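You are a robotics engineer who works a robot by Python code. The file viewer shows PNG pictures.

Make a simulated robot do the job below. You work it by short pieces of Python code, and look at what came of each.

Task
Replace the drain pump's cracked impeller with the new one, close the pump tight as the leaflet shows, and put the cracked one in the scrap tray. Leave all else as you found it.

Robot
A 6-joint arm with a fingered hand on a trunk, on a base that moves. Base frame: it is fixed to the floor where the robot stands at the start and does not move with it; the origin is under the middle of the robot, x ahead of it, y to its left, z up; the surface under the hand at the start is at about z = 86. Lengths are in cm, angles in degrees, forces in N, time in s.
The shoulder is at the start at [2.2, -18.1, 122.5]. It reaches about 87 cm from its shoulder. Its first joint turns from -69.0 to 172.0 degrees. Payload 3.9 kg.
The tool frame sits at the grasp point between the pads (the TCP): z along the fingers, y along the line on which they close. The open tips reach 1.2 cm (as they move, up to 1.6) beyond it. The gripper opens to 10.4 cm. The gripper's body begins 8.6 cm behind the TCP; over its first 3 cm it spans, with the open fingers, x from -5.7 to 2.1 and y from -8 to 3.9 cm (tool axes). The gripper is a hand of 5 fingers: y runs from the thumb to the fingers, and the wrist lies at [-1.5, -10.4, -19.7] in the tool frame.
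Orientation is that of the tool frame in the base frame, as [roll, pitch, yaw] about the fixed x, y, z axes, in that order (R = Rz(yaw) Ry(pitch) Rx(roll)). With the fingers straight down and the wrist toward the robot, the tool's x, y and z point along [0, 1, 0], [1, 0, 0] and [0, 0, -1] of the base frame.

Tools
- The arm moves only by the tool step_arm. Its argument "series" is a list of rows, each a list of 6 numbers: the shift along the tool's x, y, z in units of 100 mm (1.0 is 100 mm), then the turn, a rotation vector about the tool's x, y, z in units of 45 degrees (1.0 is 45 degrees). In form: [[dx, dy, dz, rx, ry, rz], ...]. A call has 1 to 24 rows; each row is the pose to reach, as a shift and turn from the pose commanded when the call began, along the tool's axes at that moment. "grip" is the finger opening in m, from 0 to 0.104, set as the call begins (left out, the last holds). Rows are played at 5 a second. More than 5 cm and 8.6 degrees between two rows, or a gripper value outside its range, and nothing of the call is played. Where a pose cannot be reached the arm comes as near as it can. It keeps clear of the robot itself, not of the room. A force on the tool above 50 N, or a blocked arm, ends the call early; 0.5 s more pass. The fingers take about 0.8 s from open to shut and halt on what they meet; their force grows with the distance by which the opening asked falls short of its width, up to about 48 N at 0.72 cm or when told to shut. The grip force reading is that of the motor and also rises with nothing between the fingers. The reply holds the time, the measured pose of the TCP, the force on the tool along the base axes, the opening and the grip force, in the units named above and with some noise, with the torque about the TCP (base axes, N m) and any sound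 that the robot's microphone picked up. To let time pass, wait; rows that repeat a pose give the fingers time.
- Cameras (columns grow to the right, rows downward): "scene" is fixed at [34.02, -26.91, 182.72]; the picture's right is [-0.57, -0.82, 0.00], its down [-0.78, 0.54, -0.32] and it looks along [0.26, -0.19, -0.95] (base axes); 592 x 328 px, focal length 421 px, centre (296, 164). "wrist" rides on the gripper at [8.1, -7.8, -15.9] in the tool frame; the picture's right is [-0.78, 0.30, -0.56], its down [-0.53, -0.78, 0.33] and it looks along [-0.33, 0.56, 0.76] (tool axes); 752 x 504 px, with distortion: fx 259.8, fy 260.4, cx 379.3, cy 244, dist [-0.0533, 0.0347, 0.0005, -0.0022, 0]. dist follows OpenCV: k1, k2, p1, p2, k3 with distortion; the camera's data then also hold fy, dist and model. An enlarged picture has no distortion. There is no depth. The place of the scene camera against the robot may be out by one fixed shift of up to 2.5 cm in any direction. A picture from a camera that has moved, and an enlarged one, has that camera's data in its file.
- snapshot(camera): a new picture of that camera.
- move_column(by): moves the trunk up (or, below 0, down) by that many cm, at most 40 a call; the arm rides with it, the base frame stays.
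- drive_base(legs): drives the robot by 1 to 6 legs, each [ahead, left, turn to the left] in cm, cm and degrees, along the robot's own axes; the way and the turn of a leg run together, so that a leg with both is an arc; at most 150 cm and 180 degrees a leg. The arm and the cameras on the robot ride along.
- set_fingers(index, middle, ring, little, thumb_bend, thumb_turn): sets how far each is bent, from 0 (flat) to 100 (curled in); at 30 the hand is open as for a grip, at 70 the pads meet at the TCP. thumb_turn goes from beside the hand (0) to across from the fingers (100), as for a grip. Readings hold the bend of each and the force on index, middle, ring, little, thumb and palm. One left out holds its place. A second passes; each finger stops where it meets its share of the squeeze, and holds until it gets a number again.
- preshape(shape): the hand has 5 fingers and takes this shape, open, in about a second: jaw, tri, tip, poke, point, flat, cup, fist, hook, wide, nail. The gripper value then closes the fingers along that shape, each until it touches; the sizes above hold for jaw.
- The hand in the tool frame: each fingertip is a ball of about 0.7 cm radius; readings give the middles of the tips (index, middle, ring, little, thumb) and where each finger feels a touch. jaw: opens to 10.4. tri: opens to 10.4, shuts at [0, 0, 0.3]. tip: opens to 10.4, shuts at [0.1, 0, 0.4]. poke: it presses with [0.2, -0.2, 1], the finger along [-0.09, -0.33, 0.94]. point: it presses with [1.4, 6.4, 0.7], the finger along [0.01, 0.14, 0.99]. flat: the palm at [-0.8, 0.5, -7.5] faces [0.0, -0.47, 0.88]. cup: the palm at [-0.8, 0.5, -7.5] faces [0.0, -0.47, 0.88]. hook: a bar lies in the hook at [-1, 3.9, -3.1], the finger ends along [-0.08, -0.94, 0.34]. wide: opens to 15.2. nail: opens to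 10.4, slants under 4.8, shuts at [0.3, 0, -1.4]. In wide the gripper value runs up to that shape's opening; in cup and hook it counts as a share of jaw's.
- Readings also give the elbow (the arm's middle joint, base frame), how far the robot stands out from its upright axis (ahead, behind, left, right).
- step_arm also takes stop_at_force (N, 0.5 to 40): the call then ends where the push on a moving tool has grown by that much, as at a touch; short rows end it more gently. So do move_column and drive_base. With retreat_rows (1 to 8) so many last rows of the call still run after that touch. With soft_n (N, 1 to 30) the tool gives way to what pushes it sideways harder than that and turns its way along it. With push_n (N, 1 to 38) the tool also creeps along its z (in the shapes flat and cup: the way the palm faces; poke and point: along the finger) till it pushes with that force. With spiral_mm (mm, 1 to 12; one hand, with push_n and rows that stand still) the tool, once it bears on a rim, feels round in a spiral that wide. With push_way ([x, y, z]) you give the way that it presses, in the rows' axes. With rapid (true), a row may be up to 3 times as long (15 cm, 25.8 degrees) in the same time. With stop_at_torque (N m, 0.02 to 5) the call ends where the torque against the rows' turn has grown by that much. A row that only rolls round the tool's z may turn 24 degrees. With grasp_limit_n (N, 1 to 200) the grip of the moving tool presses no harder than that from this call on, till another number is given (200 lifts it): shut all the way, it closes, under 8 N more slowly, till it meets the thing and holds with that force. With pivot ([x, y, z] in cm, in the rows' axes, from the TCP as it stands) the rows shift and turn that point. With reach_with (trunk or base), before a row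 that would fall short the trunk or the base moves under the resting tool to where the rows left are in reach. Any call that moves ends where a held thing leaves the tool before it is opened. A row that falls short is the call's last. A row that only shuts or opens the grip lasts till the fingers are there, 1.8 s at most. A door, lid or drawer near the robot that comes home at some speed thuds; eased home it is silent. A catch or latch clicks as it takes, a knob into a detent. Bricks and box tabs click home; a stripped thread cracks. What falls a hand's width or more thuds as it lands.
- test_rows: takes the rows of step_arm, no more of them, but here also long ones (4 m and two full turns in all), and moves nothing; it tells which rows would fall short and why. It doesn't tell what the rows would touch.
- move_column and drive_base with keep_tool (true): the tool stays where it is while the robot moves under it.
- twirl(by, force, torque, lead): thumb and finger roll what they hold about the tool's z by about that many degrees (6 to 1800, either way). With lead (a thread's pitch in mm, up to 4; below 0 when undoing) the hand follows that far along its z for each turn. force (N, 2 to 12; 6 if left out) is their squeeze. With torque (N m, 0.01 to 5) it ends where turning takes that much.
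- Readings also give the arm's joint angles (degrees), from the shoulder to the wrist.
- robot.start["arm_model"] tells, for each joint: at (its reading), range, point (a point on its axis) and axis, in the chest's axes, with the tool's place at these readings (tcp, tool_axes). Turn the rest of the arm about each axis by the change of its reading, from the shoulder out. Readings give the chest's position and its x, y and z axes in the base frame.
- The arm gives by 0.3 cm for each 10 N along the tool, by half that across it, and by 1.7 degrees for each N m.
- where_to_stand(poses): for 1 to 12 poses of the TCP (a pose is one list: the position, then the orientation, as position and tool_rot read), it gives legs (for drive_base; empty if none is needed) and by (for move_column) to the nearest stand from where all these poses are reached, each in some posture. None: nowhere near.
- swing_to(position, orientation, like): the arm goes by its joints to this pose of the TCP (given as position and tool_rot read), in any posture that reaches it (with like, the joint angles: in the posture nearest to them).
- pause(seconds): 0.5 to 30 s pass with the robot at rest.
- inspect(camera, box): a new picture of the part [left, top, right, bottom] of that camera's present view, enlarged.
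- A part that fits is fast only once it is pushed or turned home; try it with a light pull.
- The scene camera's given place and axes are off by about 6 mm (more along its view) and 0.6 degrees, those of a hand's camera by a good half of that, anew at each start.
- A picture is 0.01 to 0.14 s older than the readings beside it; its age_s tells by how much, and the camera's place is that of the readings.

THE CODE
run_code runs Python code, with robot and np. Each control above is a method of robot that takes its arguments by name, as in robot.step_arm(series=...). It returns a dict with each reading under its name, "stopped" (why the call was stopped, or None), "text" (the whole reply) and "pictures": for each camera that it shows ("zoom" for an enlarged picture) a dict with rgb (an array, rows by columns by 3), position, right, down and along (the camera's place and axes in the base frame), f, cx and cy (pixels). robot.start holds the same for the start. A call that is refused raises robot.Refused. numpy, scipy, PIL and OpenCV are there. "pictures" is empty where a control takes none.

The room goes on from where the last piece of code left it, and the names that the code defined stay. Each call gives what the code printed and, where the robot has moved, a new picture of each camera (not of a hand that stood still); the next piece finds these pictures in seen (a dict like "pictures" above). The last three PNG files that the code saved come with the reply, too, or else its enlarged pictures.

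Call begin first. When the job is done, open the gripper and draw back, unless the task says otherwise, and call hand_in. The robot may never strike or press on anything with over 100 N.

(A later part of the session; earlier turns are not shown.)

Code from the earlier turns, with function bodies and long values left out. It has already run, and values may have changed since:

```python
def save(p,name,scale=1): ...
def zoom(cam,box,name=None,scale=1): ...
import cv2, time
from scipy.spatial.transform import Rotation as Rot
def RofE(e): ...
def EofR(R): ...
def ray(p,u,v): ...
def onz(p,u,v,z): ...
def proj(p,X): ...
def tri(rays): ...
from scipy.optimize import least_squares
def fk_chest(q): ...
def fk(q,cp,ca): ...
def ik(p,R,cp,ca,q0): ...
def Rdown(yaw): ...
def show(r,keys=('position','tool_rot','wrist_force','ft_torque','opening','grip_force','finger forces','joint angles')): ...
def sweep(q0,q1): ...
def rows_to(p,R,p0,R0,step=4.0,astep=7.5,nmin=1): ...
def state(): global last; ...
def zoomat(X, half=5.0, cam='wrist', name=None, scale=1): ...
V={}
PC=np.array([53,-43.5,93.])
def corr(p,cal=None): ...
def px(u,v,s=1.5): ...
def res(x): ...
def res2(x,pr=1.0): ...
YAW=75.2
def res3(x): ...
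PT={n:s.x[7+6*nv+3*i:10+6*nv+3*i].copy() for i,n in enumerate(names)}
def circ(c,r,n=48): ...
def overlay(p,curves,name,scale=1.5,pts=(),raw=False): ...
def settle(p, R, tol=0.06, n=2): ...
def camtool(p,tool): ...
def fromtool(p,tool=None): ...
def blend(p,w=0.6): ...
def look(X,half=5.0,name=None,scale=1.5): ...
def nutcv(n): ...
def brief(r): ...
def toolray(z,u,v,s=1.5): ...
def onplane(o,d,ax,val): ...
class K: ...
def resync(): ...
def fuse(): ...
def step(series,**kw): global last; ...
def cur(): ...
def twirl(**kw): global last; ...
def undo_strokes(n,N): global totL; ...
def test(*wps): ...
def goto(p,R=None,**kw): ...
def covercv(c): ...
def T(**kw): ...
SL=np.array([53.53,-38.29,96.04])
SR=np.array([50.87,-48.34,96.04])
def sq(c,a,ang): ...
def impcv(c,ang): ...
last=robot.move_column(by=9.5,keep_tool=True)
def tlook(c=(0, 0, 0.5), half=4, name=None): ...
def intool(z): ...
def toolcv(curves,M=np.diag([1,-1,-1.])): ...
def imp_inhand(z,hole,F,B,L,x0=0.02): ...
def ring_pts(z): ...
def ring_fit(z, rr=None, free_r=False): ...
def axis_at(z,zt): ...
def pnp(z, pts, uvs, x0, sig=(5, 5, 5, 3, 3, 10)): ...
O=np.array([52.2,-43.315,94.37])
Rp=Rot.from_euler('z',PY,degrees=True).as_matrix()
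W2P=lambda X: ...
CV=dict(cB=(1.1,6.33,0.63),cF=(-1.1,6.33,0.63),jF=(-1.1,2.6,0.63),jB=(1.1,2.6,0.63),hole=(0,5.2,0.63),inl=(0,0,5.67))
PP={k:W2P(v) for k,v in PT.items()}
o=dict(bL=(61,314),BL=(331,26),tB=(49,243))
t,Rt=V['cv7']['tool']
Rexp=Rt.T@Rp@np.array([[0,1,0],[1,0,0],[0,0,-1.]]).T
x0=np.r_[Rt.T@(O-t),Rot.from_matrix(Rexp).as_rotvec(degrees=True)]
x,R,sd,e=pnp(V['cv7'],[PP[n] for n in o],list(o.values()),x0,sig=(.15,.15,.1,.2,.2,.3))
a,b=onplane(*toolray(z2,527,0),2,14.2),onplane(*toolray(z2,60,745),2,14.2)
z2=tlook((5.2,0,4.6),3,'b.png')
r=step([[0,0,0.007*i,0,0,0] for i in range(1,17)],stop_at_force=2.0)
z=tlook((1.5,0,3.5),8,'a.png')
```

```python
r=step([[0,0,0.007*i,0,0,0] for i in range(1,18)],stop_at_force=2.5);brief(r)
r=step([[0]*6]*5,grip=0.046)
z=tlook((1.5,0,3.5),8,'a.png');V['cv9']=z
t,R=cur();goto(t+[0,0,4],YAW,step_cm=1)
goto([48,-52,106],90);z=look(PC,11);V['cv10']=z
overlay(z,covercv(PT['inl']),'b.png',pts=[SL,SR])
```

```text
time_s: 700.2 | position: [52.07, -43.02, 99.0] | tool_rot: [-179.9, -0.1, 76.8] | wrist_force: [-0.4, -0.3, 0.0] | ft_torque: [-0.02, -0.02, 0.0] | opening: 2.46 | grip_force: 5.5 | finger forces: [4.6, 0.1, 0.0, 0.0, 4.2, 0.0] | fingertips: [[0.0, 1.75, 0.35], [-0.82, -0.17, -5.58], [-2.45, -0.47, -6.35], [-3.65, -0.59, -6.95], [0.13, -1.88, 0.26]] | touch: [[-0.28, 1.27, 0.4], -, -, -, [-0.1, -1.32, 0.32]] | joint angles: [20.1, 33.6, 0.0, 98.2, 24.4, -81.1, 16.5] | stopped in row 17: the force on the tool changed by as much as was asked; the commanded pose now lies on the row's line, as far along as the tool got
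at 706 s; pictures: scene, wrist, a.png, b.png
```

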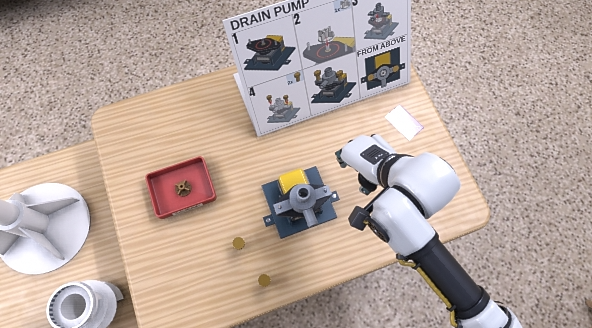

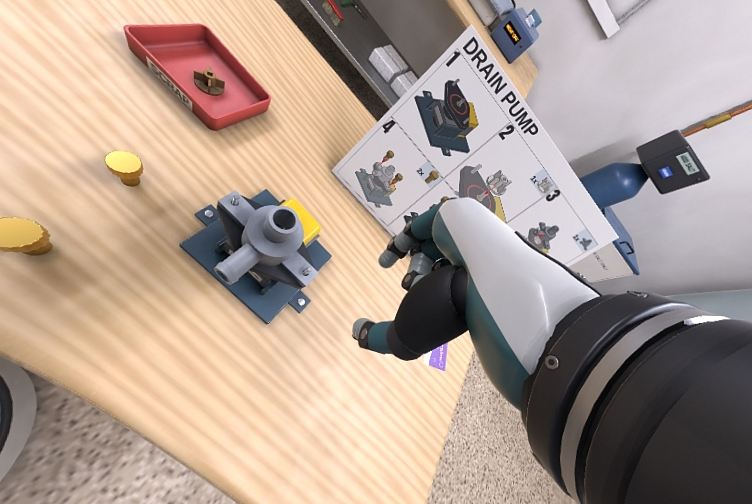

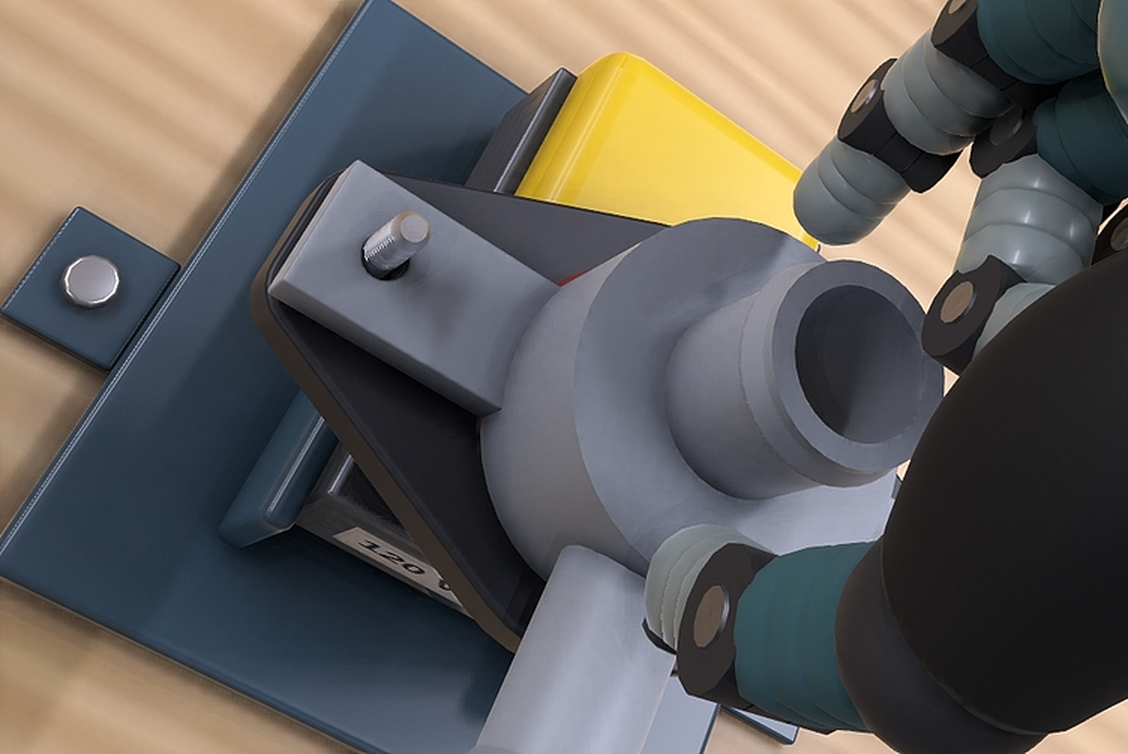

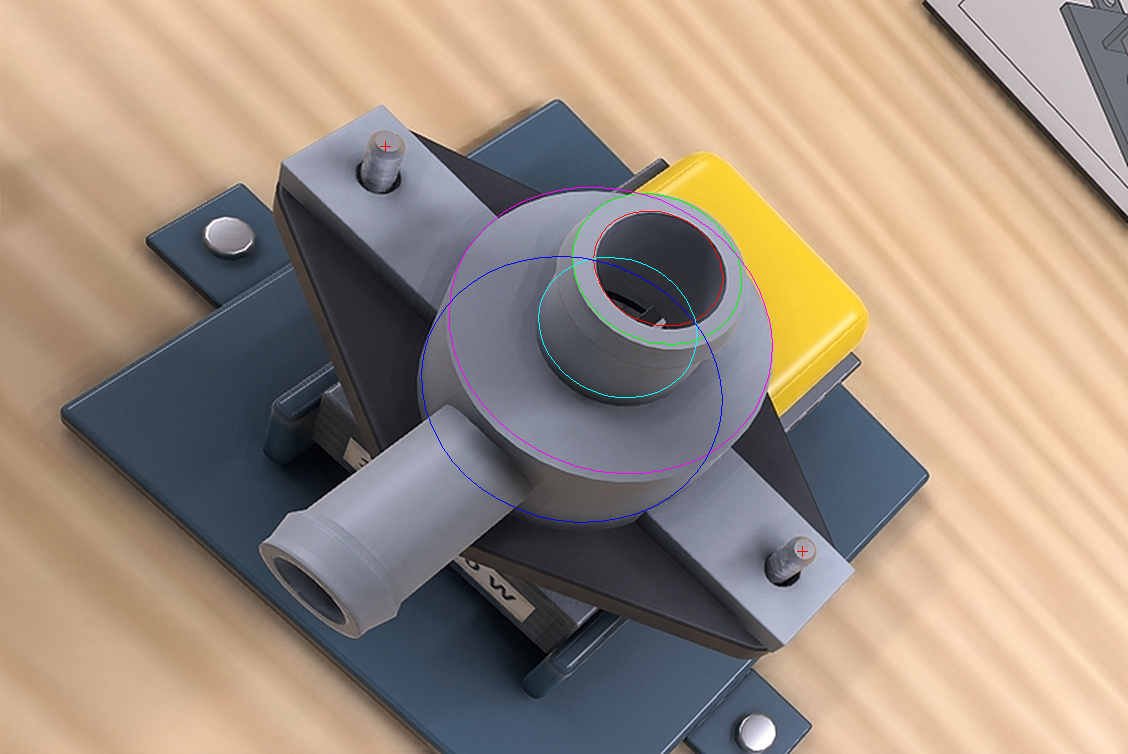

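```python
step([[0]*6],grip=0.04)
goto([48,-40,106],YAW);goto([43.45,-27.2,103],YAW);goto([43.45,-27.2,93],YAW)
goto([43.45,-27.2,89.65],YAW,step_cm=0.7,stop_at_force=2.5);brief(last)
z=tlook((0,0,1.5),5);V['r0']=z
def nut_tool(c,ax=(0,0,1)):
    c=np.array(c,float);ax=np.array(ax,float);return [circ(c,1.3),circ(c+1.2*ax,1.3),circ(c+3.6*ax,0.8)]
overlay(intool(z),nut_tool([0,-0.1,-0.25]),'a.png')
```

```text
time_s: 713.5 | position: [43.44, -27.16, 89.58] | tool_rot: [-180.0, -0.2, 75.2] | wrist_force: [-0.3, -0.4, 0.0] | mean force: [0.18, -0.01, -0.26] | ft_torque: [0.02, 0.01, -0.01] | opening: 4.15 | grip_force: 0.0 | finger forces: [0.1, 0.0, 0.0, 0.0, 0.0, 0.0] | fingertips: [[-0.07, 2.73, 0.39], [-0.94, -0.35, -4.7], [-2.47, -0.67, -5.53], [-3.58, -0.78, -6.13], [-0.01, -2.85, 0.31]] | joint angles: [0.8, 3.9, 0.0, 114.5, -5.8, -79.3, 15.3]
at 714 s; pictures: scene, wrist, a.png
```

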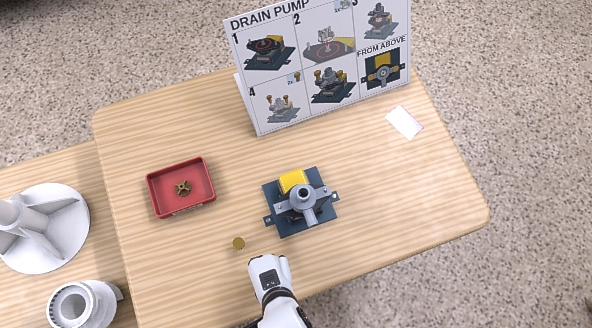

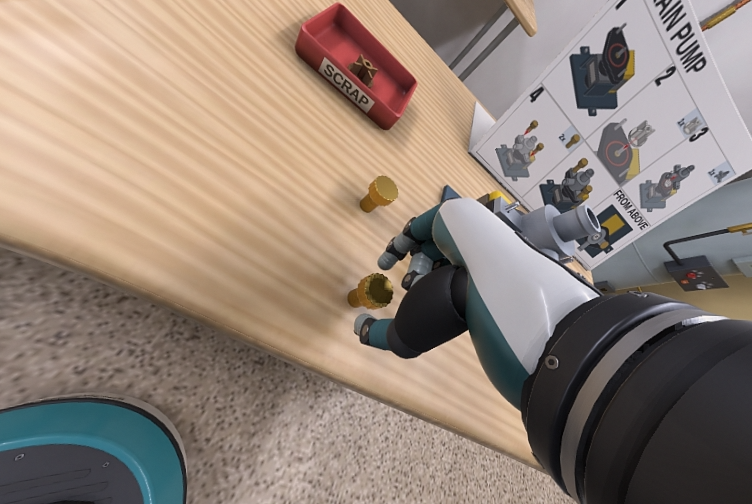

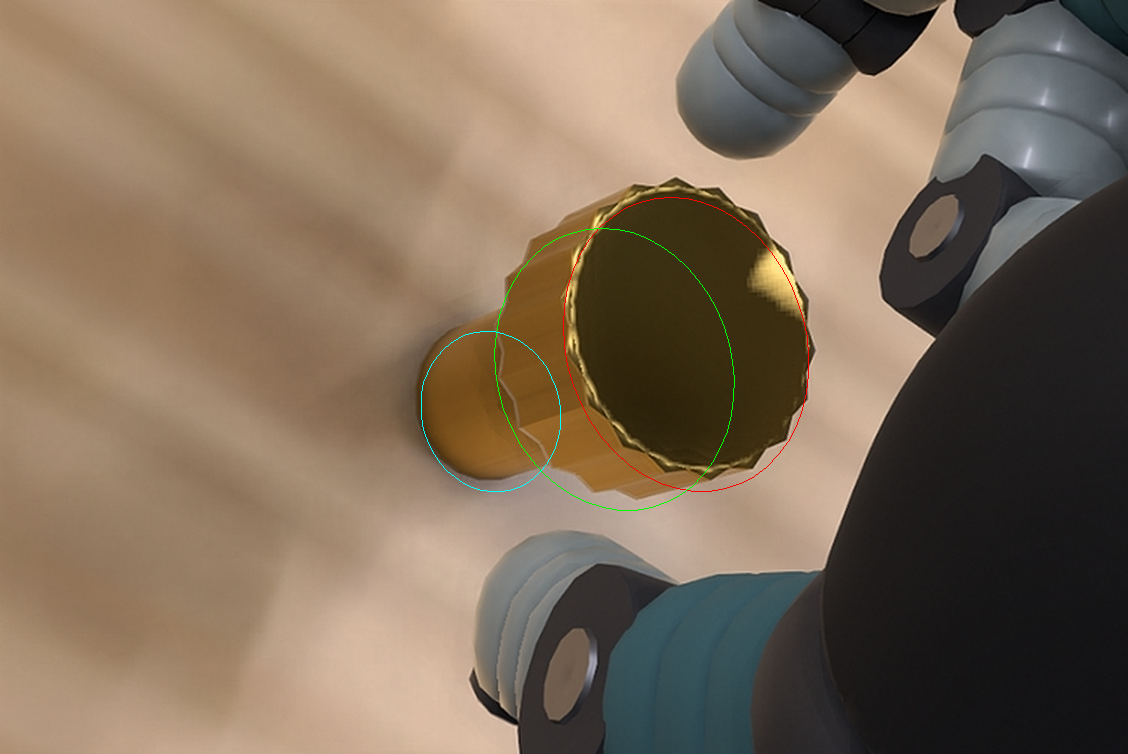

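```python
h=onplane(*toolray(z,688,328),2,-0.28);print(h)
d=h-np.array([0,-0.08,-0.28]);step([list(d/10)+[0,0,0]]*3)
r=step([[0]*6]*8,grip=0.0,grasp_limit_n=7);brief(r)
t,R=cur();goto(t+[0,0,3],YAW,step_cm=0.6);brief(last)
z=tlook((0,0,1.5),4);V['r1']=z
overlay(intool(z),nut_tool([0,-0.1,-0.28]),'a.png')
```

```text
[ 0.08 -0.01 -0.28]
time_s: 717.5 | position: [43.47, -27.27, 89.57] | tool_rot: [179.9, -0.2, 75.2] | wrist_force: [-0.7, -0.1, 0.6] | mean force: [-0.04, 0.07, 0.07] | ft_torque: [0.0, -0.04, -0.01] | opening: 2.17 | grip_force: 6.6 | finger forces: [6.6, 0.1, 0.0, 0.1, 6.4, 0.1] | fingertips: [[0.03, 1.82, 0.37], [-0.87, -0.3, -5.9], [-2.48, -0.47, -6.53], [-3.69, -0.61, -7.06], [-0.02, -1.76, 0.24]] | touch: [[-0.01, 1.4, 0.36], -, -, -, [0.15, -1.23, 0.35]] | joint angles: [1.0, 3.7, 0.0, 114.3, -5.9, -79.2, 15.2]
time_s: 719.1 | position: [43.5, -27.08, 92.53] | tool_rot: [-180.0, -0.2, 75.2] | wrist_force: [0.5, 0.6, -0.9] | mean force: [-0.19, -0.31, -0.68] | ft_torque: [-0.02, 0.01, -0.01] | opening: 2.18 | grip_force: 7.5 | finger forces: [6.3, 0.0, 0.0, 0.1, 6.2, 0.0] | fingertips: [[0.03, 1.82, 0.37], [-0.87, -0.3, -5.9], [-2.54, -0.41, -6.45], [-3.69, -0.61, -7.06], [-0.02, -1.76, 0.24]] | touch: [[-0.04, 1.43, 0.35], -, -, -, [0.18, -1.21, 0.35]] | joint angles: [3.2, 3.6, 0.0, 117.9, -5.9, -84.9, 14.4]
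at 720 s; pictures: scene, wrist, a.png
```

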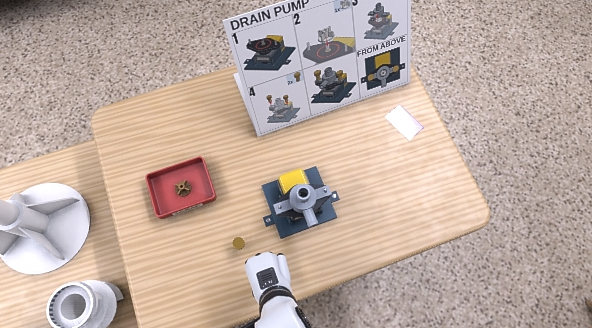

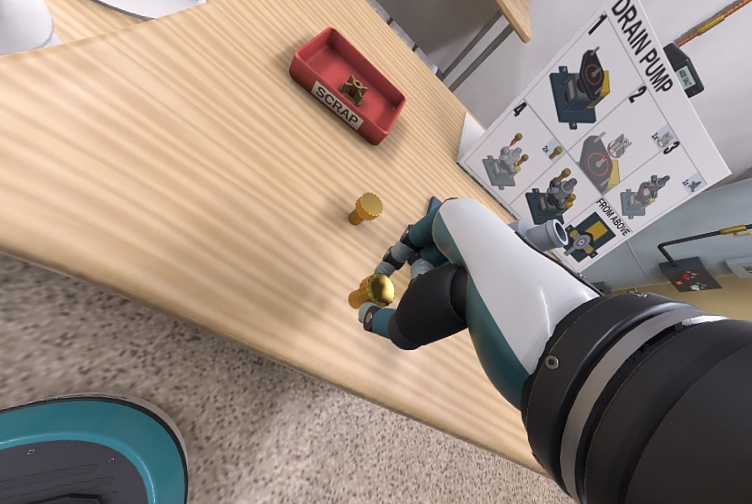

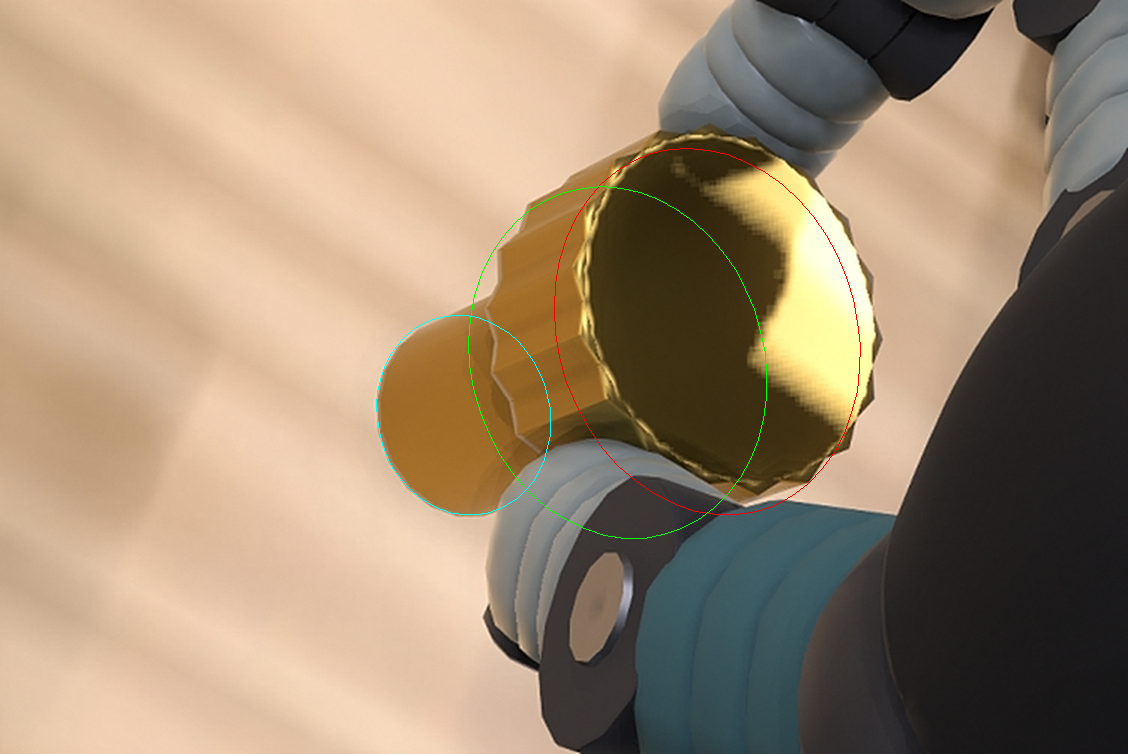

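```python
def nut_axis(z,top,bot,xh=0.0,L=3.6):
    ot,dt=toolray(z,*top);ob,db=toolray(z,*bot)
    def f(s):
        A=ot+dt*s[0];B=ob+db*s[1];H=A+(B-A)*0.17
        return [(np.linalg.norm(B-A)-L)/0.03,(H[0]-xh)/0.05]
    s=least_squares(f,[20,23]).x;A=ot+dt*s[0];B=ob+db*s[1]
    return A,B,(B-A)/np.linalg.norm(B-A)
print('standing',nut_axis(V['r0'],(688,328),(488,400),0.08))
print('pk1',nut_axis(V['pk1'],(690,348),(483,420),0.0))
A,B,ax=nut_axis(z,(727,311),(464,415),0.03);print(A,B,ax,np.degrees(ax[:2]))
```

```text
standing (array([ 0.08, -0.01, -0.27]), array([ 0.1 , -0.03,  3.33]), array([ 0.01, -0.01,  1.  ]))
pk1 (array([-0.01, -0.2 , -0.43]), array([ 0.04, -0.26,  3.17]), array([ 0.01, -0.02,  1.  ]))
[ 0.02 -0.01 -0.45] [ 0.08 -0.18  3.15] [ 0.02 -0.05  1.  ] [ 0.98 -2.7 ]
at 720 s; pictures: none, as the robot has not moved
```

```python
def Rfor(ax,yaw):
    ax=np.array(ax,float);ax/=np.linalg.norm(ax);c=np.cross(ax,[0,0,1.])
    return Rdown(yaw)@Rot.from_rotvec(c).as_matrix()
NB=np.array([0.04,-0.14,3.22]);RN=Rfor([0.009,-0.035,1],YAW);print(RN@np.array([0.009,-0.035,1]))
goto([43.5,-27.2,106.5],YAW);goto([50.9,-48.3,106.5],YAW)
goto(SR+[0,0,4]-RN@NB,RN);goto(SR+[0,0,1.8]-RN@NB,RN,step_cm=1)
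z=tlook((0,0,2.5),4.5,'a.png');V['r2']=z;brief(last)
```

```text
[-0.  0. -1.]
time_s: 725.6 | position: [50.73, -48.45, 101.01] | tool_rot: [177.8, 0.8, 75.2] | wrist_force: [1.1, 0.0, -0.5] | mean force: [-0.05, 0.28, -0.67] | ft_torque: [0.0, 0.0, 0.0] | opening: 2.11 | grip_force: 6.8 | finger forces: [6.0, 0.0, 0.0, 0.0, 5.9, 0.0] | fingertips: [[0.03, 1.82, 0.37], [-0.87, -0.3, -5.9], [-2.54, -0.41, -6.45], [-3.69, -0.61, -7.06], [-0.02, -1.76, 0.24]] | touch: [[-0.01, 1.26, 0.43], -, -, -, [0.06, -1.32, 0.31]] | joint angles: [16.9, 44.6, 0.0, 98.4, 32.3, -75.8, 19.8]
at 726 s; pictures: scene, wrist, a.png
```

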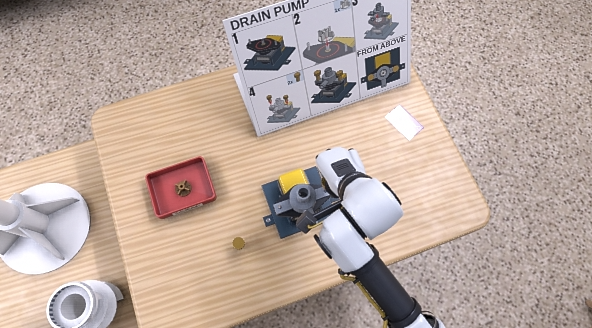

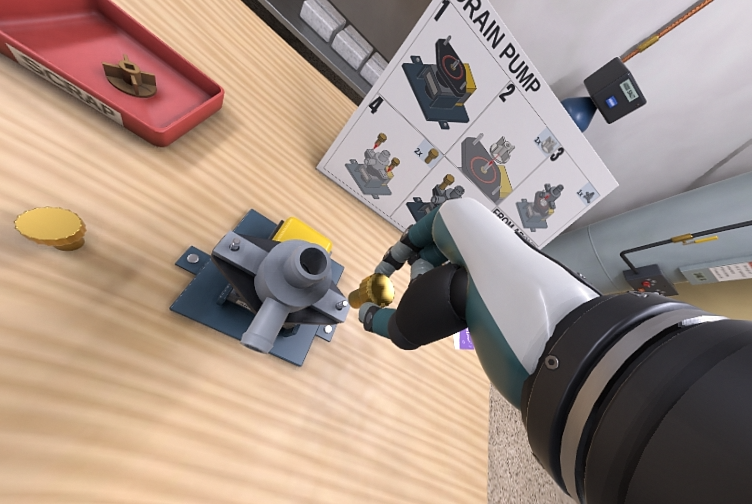

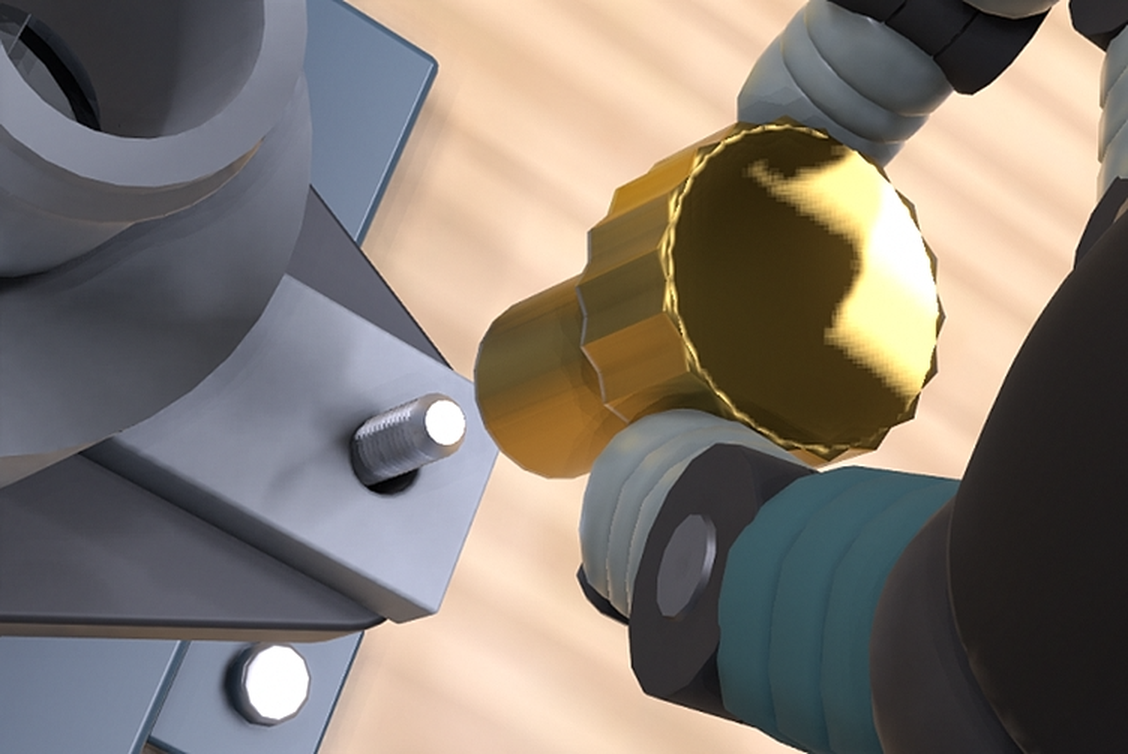

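```python
def offs(z,stud,bot,zb=3.22):
    t,R=z['tool'];b=onplane(*toolray(z,*bot),2,zb);o,d=toolray(z,*stud)
    s=onplane(t+R@o,R@d,2,96.04);return s,t+R@b,b
s_,b_,bt=offs(z,(445,422),(553,388));print(s_,b_,bt,s_-b_)
overlay(intool(z),[circ(bt,0.8)],'b.png')
t,R=cur();d=s_-b_;d[2]=-1.3
goto(t+d,R,step_cm=0.7)
r=step([list(R.T@np.array([0,0,-0.006*i]))+[0,0,0] for i in range(1,24)],stop_at_force=2.0);brief(r)
z=tlook((0,0,2.5),4.5,'a.png');V['r3']=z;brief(last)
```

```text
[ 50.84 -48.21  96.04] [ 50.82 -48.31  97.83] [ 0.08 -0.18  3.22] [ 0.02  0.09 -1.79]
time_s: 729.2 | position: [50.86, -48.22, 99.49] | tool_rot: [177.8, 0.8, 75.2] | wrist_force: [0.1, 0.3, 0.4] | ft_torque: [0.01, 0.04, -0.01] | opening: 2.13 | grip_force: 6.8 | finger forces: [6.1, 0.1, 0.0, 0.0, 6.3, 0.0] | fingertips: [[0.03, 1.82, 0.37], [-0.87, -0.3, -5.9], [-2.54, -0.41, -6.45], [-3.69, -0.61, -7.06], [-0.02, -1.76, 0.24]] | touch: [[0.01, 1.35, 0.38], -, -, -, [0.03, -1.28, 0.35]] | joint angles: [16.1, 43.2, 0.0, 97.2, 31.0, -74.2, 19.1] | stopped in row 10: the force on the tool changed by as much as was asked; the commanded pose now lies on the row's line, as far along as the tool got
time_s: 729.7 | position: [50.88, -48.22, 99.5] | tool_rot: [177.8, 0.8, 75.2] | wrist_force: [0.1, 0.2, -0.9] | mean force: [0.08, 0.1, -0.84] | ft_torque: [-0.03, 0.0, 0.0] | opening: 2.13 | grip_force: 7.4 | finger forces: [6.0, 0.0, 0.0, 0.0, 6.0, 0.1] | fingertips: [[0.03, 1.82, 0.37], [-0.87, -0.3, -5.9], [-2.54, -0.41, -6.45], [-3.69, -0.61, -7.06], [-0.02, -1.76, 0.24]] | touch: [[0.01, 1.25, 0.4], -, -, -, [0.0, -1.26, 0.32]] | joint angles: [16.1, 43.2, 0.0, 97.2, 31.0, -74.1, 19.1]
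at 730 s; pictures: scene, wrist, b.png, a.png
```

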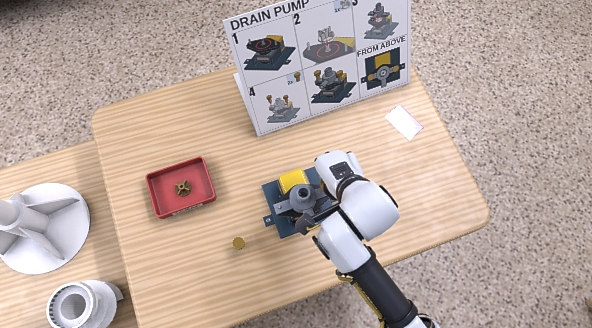

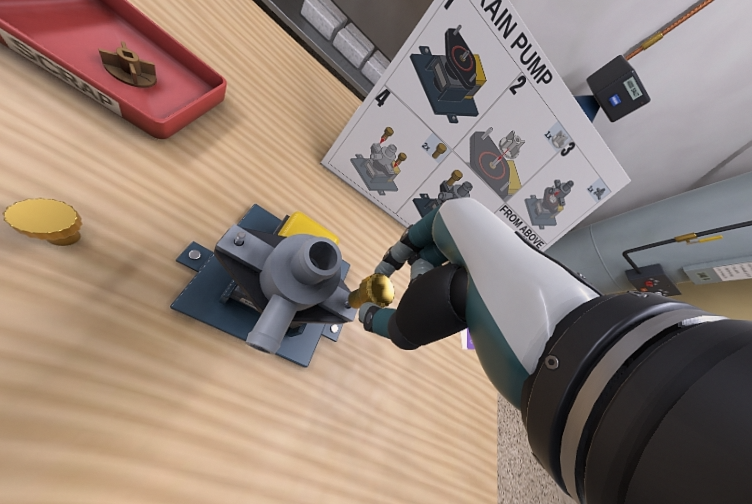

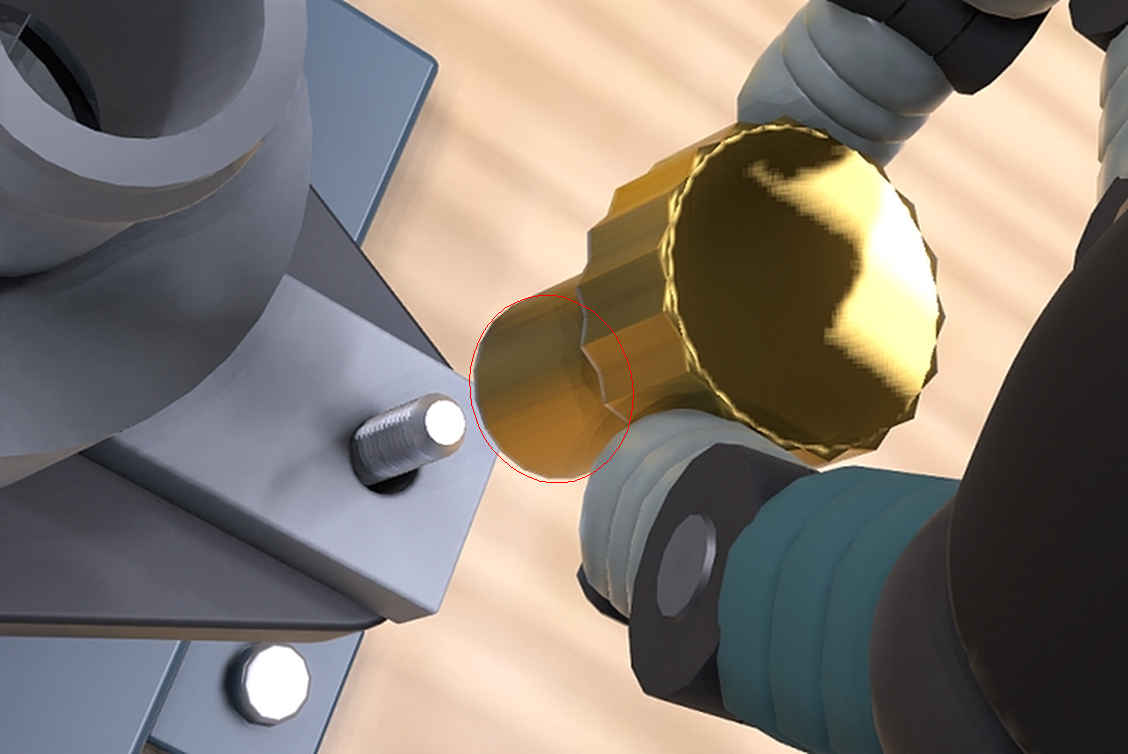

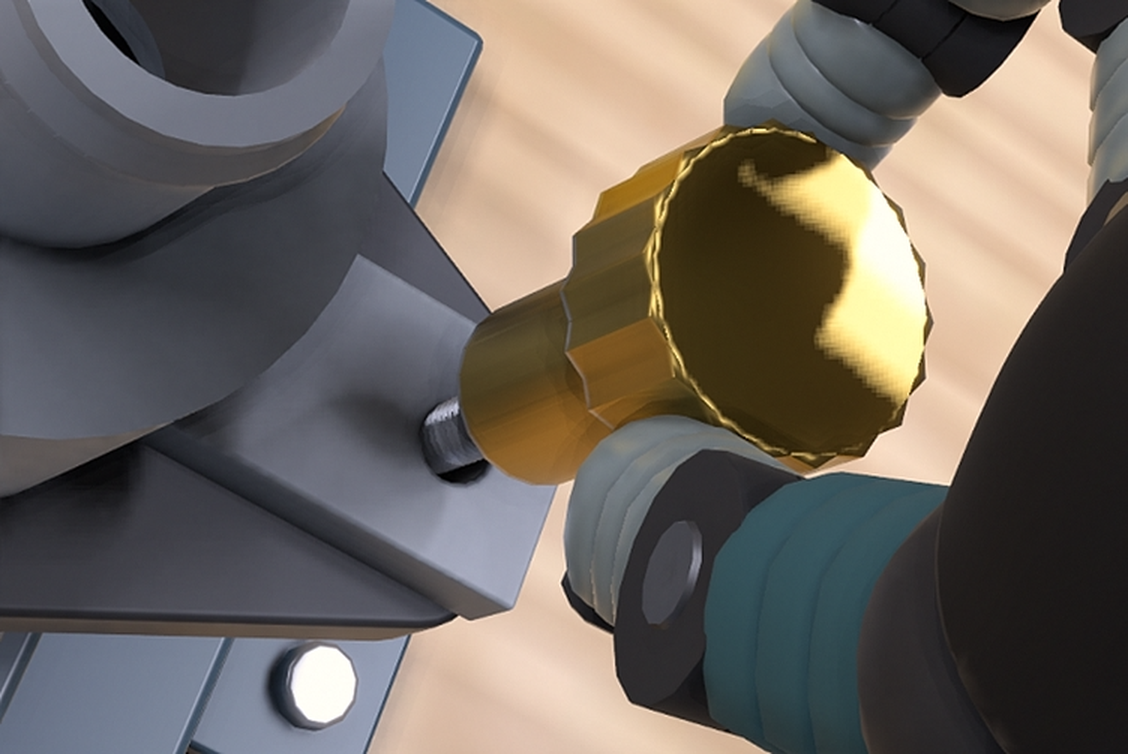

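```python
def creep(dz=0.08,N=12,fmax=2.0,f0=-0.8):
    for i in range(N):
        t,R=cur();row=list(R.T@np.array([0,0,-dz/10]))+[0,0,0]
        r=step([row]*5);f=np.array(r['mean force'])
        print(cur()[0],r['position'],f,r['finger forces'][0],r['finger forces'][4])
        if f[2]-f0>fmax: break
creep(0.1,11)
z=tlook((0,0,2.5),4.5,'a.png');V['r4']=z;brief(last)
```

```text
[ 50.86 -48.22  99.39] [50.88, -48.26, 99.39] [ 0.04 -0.15  1.32] 5.7 6.1
time_s: 731.7 | position: [50.88, -48.25, 99.38] | tool_rot: [177.9, 0.7, 75.2] | wrist_force: [-0.5, -0.6, -1.0] | mean force: [0.11, 0.07, -0.92] | ft_torque: [-0.01, 0.04, 0.01] | opening: 2.2 | grip_force: 7.5 | finger forces: [5.8, 0.0, 0.0, 0.0, 6.1, 0.1] | fingertips: [[0.03, 1.82, 0.37], [-0.87, -0.3, -5.9], [-2.54, -0.41, -6.45], [-3.69, -0.61, -7.06], [-0.02, -1.76, 0.24]] | touch: [[0.09, 1.35, 0.38], -, -, -, [0.1, -1.31, 0.35]] | joint angles: [16.0, 42.9, 0.0, 97.2, 30.8, -74.1, 19.1]
at 732 s; pictures: scene, wrist, a.png
```

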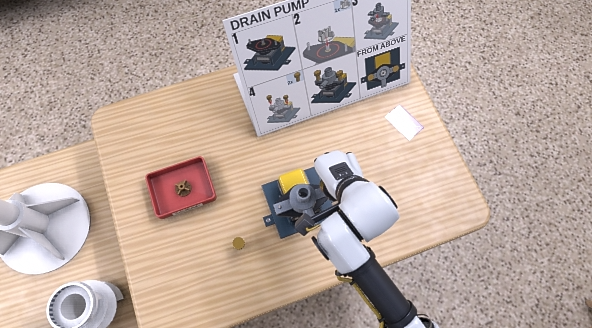

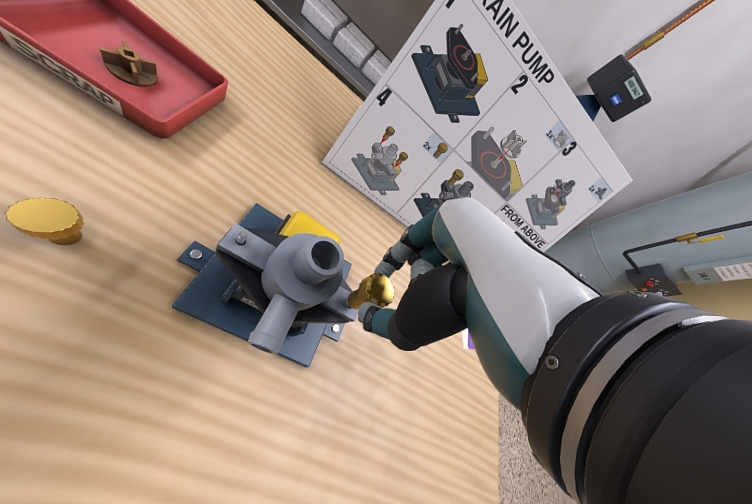

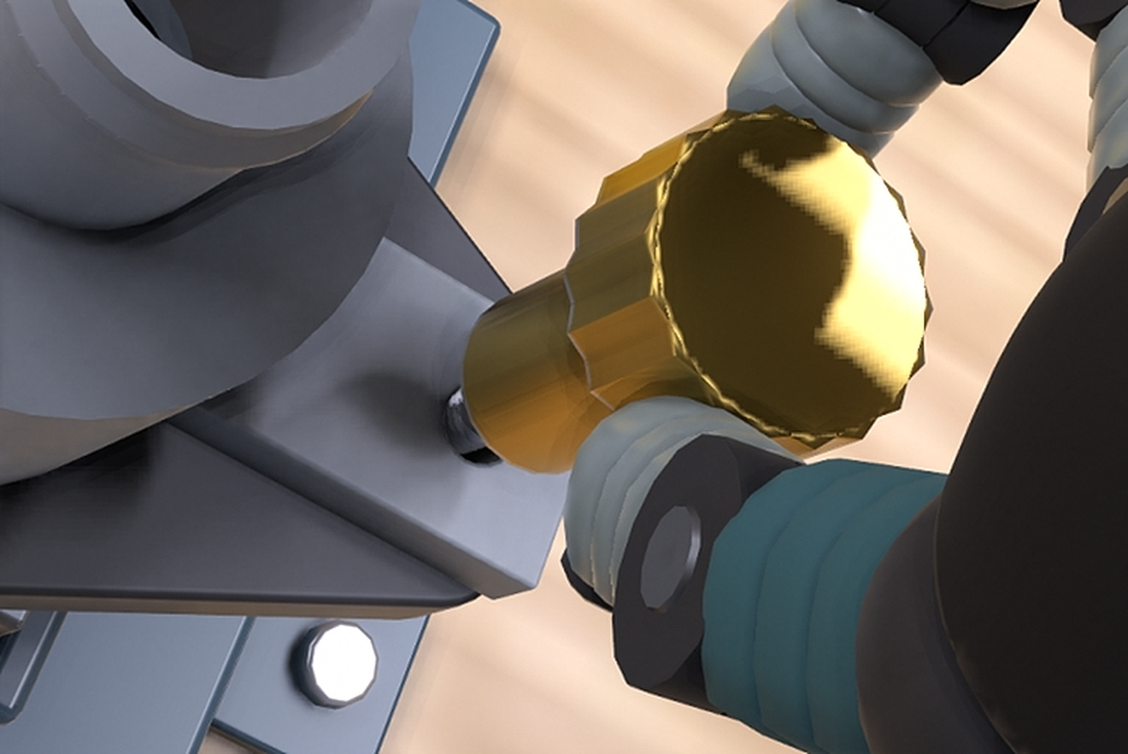

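```python
creep(0.1,9,fmax=2.5)
z=tlook((0,0,2.5),4.5,'a.png');V['r5']=z;brief(last)
```

```text
[ 50.86 -48.22  99.29] [51.02, -48.12, 99.42] [-0.47  0.12 -0.57] 5.7 6.4
[ 50.86 -48.22  99.19] [50.95, -48.19, 99.23] [-0.42  0.07 -0.7 ] 5.8 6.1
[ 50.86 -48.22  99.09] [51.06, -48.25, 99.17] [-0.28  0.02 -0.17] 5.8 6.6
[ 50.86 -48.22  98.99] [50.95, -48.33, 98.93] [-0.89  0.41 -0.79] 5.8 6.8
[ 50.86 -48.22  98.89] [50.98, -48.21, 98.84] [-1.33 -0.09 -0.34] 5.2 6.9
[ 50.86 -48.22  98.79] [50.85, -48.18, 98.77] [-1.96 -0.77  0.08] 4.9 7.1
[ 50.86 -48.22  98.69] [50.87, -48.2, 98.74] [-3.14 -0.03  1.87] 4.8 7.8
time_s: 739.9 | position: [50.87, -48.21, 98.74] | tool_rot: [177.7, 0.8, 75.2] | wrist_force: [-2.5, 0.5, 1.1] | mean force: [-2.86, 0.14, 1.91] | ft_torque: [-0.01, 0.06, -0.01] | opening: 2.01 | grip_force: 7.2 | finger forces: [4.8, 0.0, 0.1, 0.0, 7.8, 0.0] | fingertips: [[0.02, 1.66, 0.32], [-0.87, -0.3, -5.9], [-2.54, -0.41, -6.45], [-3.69, -0.61, -7.06], [0.09, -1.9, 0.31]] | touch: [[0.07, 1.21, 0.42], -, -, -, [0.13, -1.32, 0.39]] | joint angles: [15.6, 42.4, 0.0, 96.5, 30.3, -73.1, 18.7]
at 740 s; pictures: scene, wrist, a.png
```

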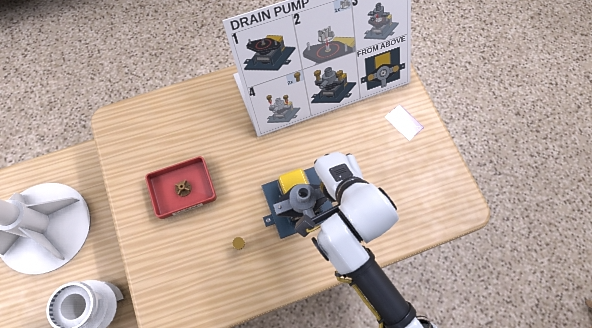

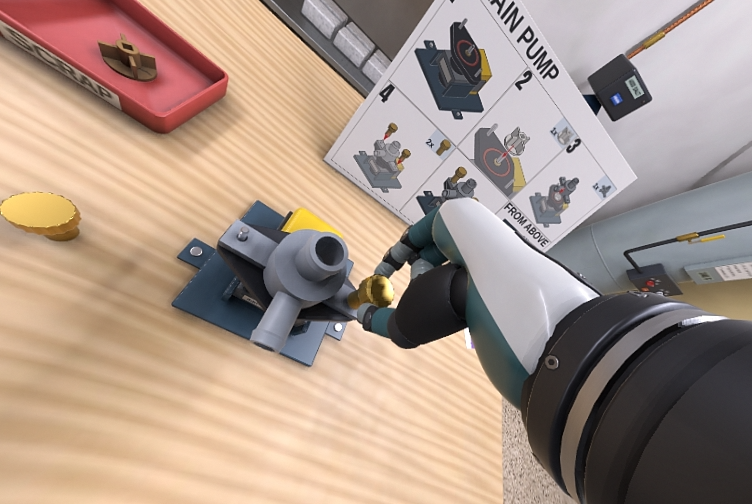

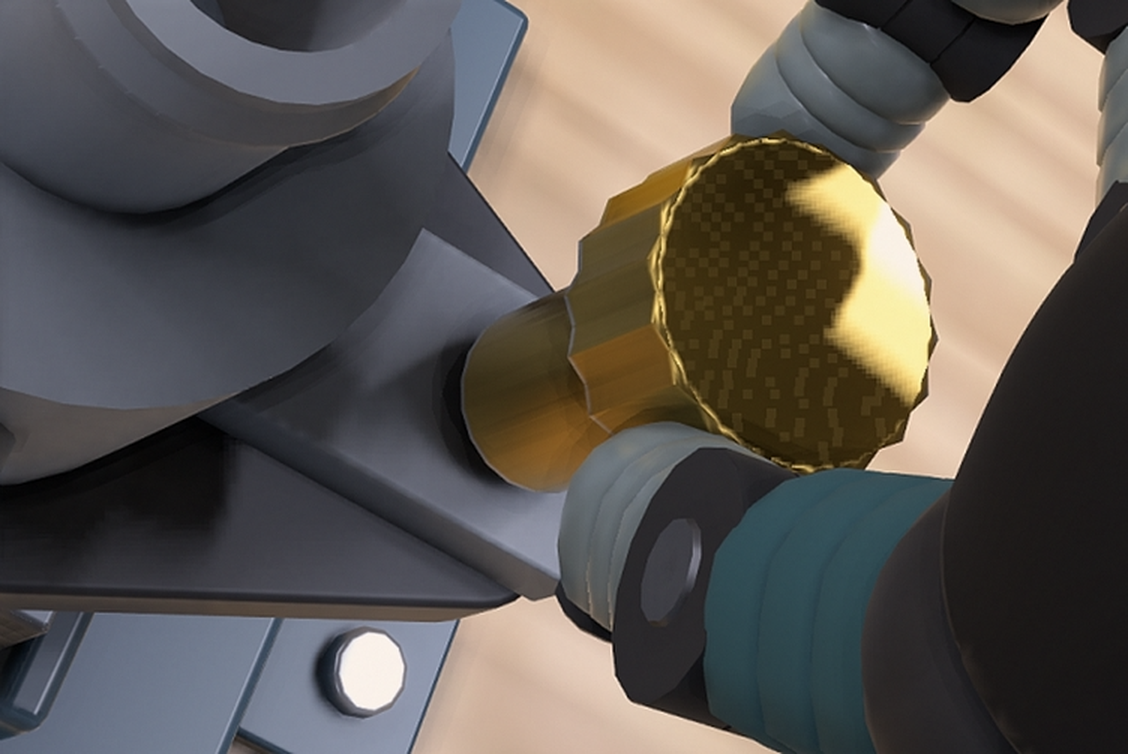

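```python
t,R=cur();goto(t+[-0.12,0,0.03],R);brief(last)
r=step([[0]*6]*5,grip=0.038)
n=np.r_[SR[:2],98.63]
goto(np.r_[n[:2],98.85],YAW)
z=look(cur()[0]-[0,0,1.5],4.5);overlay(z,nutcv(n+[0,0,0.5]),'a.png');V['r6']=z
tot=0
def do_strokes(n,N,torque=0.15,force=7,z0=98.85,y0=123,by=90):
    global tot
    for i in range(N):
        step([[0]*6]*1,grip=0.038)
        r=goto(np.r_[n[:2],max(98.4,z0-tot/360*0.115)],y0,astep=8,stop_at_force=8)
        if r['stopped']: brief(r);return False
        r=twirl(by=by,force=force,lead=1.2,torque=torque)
        tot+=abs(r.get('fingers rolled',0))
        print(tot,r['position'],r['tool_rot'],r['opening'],r.get('strokes'),r['stopped'],[l for l in r['text'].split('\n') if 'sound' in l or 'heard' in l])
        if r['stopped']: brief(r);return True
    return False
do_strokes(n,4);brief(last)
step([[0]*6]*1,grip=0.038);goto(np.r_[n[:2],98.85],YAW)
z=look(cur()[0]-[0,0,1.5],4.5);overlay(z,nutcv(n+[0,0,0.5]),'b.png');V['r7']=z
```

```text
time_s: 740.6 | position: [50.83, -48.17, 98.75] | tool_rot: [177.7, 0.8, 75.2] | wrist_force: [-2.0, -0.1, -0.2] | mean force: [-2.11, -0.13, 0.9] | ft_torque: [0.0, -0.03, 0.01] | opening: 1.98 | grip_force: 6.9 | finger forces: [5.6, 0.1, 0.1, 0.1, 7.1, 0.0] | fingertips: [[0.03, 1.82, 0.44], [-0.87, -0.3, -5.9], [-2.54, -0.41, -6.45], [-3.69, -0.61, -7.06], [0.09, -1.85, 0.31]] | touch: [[0.01, 1.34, 0.34], -, -, -, [-0.01, -1.26, 0.33]] | joint angles: [15.4, 42.6, 0.0, 96.8, 30.4, -73.2, 19.0]
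92.0 [50.98, -48.44, 98.85] [179.9, -0.1, 122.9] 2.69 3 None []
182.0 [50.75, -48.39, 98.92] [180.0, -0.2, 123.0] 2.84 3 None []
274.0 [50.77, -48.37, 98.76] [179.8, 0.2, 123.1] 3.1 3 None []
364.0 [50.98, -48.42, 98.64] [-179.9, 0.3, 123.0] 2.8 3 None []
time_s: 787.4 | position: [50.98, -48.42, 98.64] | tool_rot: [-179.9, 0.3, 123.0] | wrist_force: [0.5, 0.9, 0.0] | mean force: [0.93, 0.08, -0.07] | ft_torque: [-0.02, 0.02, -0.01] | opening: 2.8 | grip_force: 0.0 | finger forces: [0.0, 0.0, 0.0, 0.1, 0.0, 0.0] | fingertips: [[0.92, 2.05, 0.35], [-0.71, -0.4, -4.9], [-2.47, -0.7, -5.7], [-3.64, -0.74, -6.4], [-0.74, -2.33, 0.33]] | joint angles: [28.5, 46.9, 0.0, 78.2, 66.7, -81.4, -39.9] | fingers rolled: 90.0 | strokes: 3
at 792 s; pictures: scene, wrist, a.png, b.png
```

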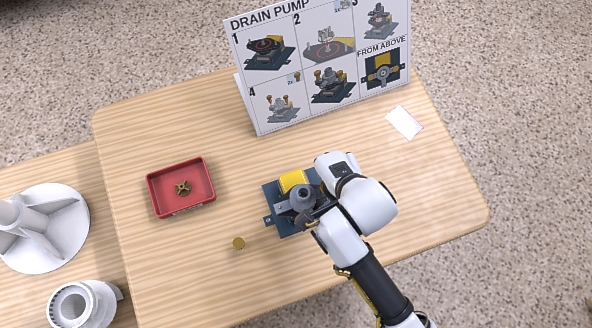

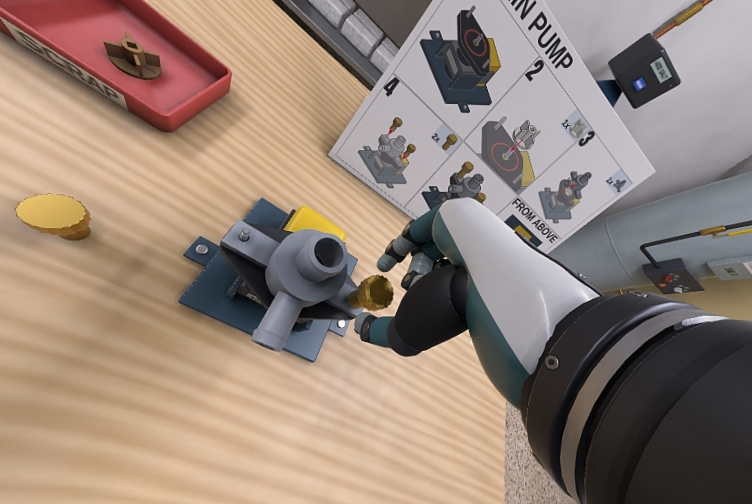

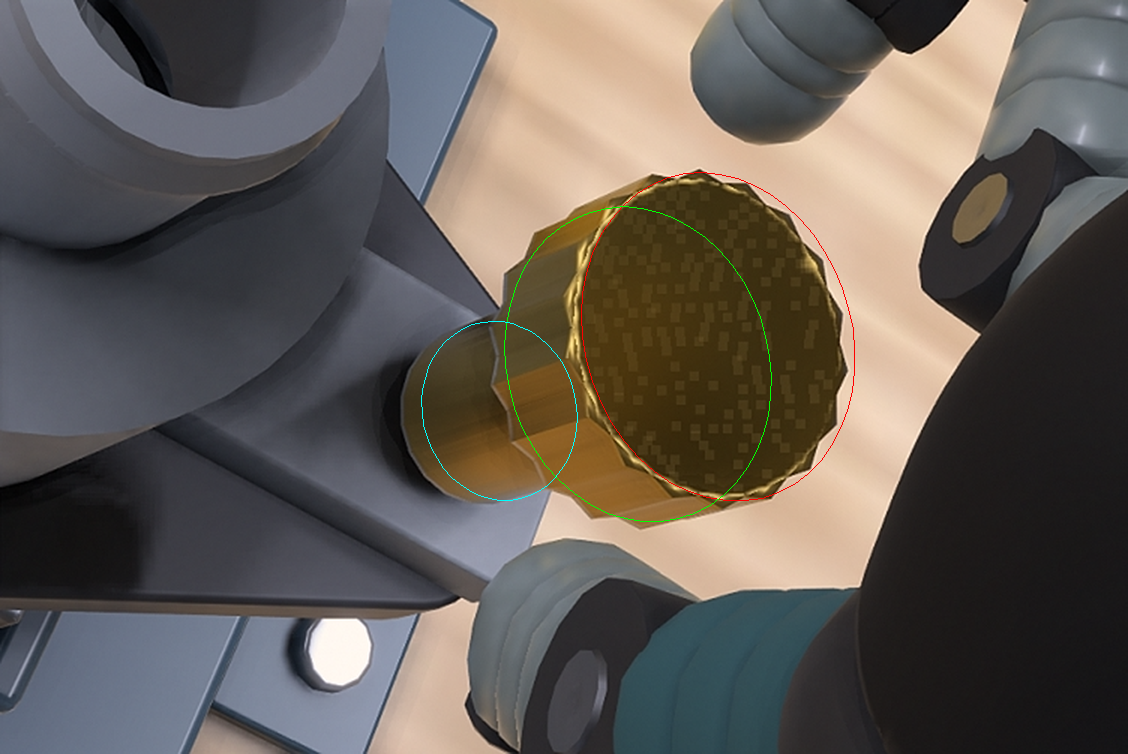

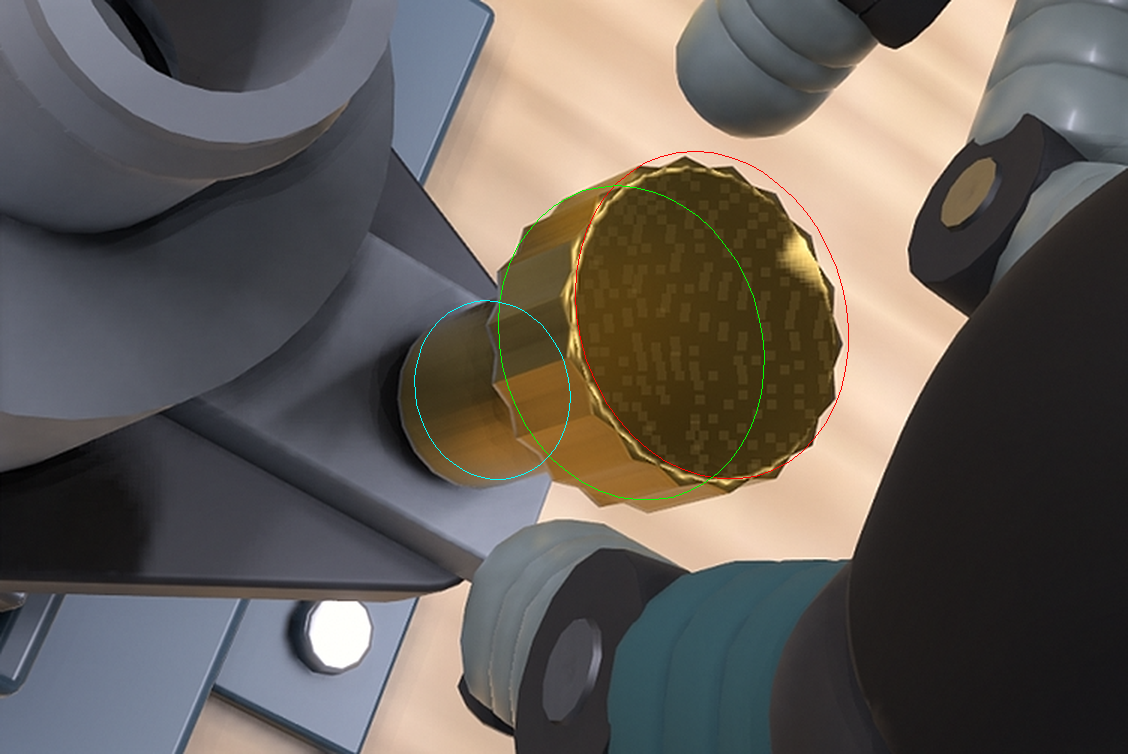

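```python
goto(np.r_[n[:2],98.75],110)
t0=time.time()
r=twirl(by=720,force=7,lead=1.1,torque=0.12);brief(r);tot+=r['fingers rolled'];print(tot,time.time()-t0)
step([[0]*6]*1,grip=0.038);goto(np.r_[n[:2],98.85],YAW)
z=look(cur()[0]-[0,0,1.5],4.5);overlay(z,nutcv(n+[0,0,0.0]),'b.png');V['r8']=z
```

```text
time_s: 829.5 | position: [50.9, -48.33, 98.68] | tool_rot: [-179.9, -0.1, 109.9] | wrist_force: [-0.2, 0.1, 0.5] | mean force: [-0.01, -0.33, 0.24] | ft_torque: [-0.03, -0.02, -0.01] | opening: 2.58 | grip_force: 0.0 | finger forces: [0.0, 0.0, 0.0, 0.0, 0.1, 0.0] | fingertips: [[0.8, 2.03, 0.48], [-0.77, -0.37, -5.1], [-2.49, -0.72, -5.89], [-3.72, -0.74, -6.5], [-0.59, -2.29, 0.35]] | joint angles: [22.7, 48.1, 0.0, 85.4, 61.0, -75.2, -23.0] | fingers rolled: 723.0 | strokes: 17
1087.0 63.57694339752197
at 837 s; pictures: scene, wrist, b.png
```

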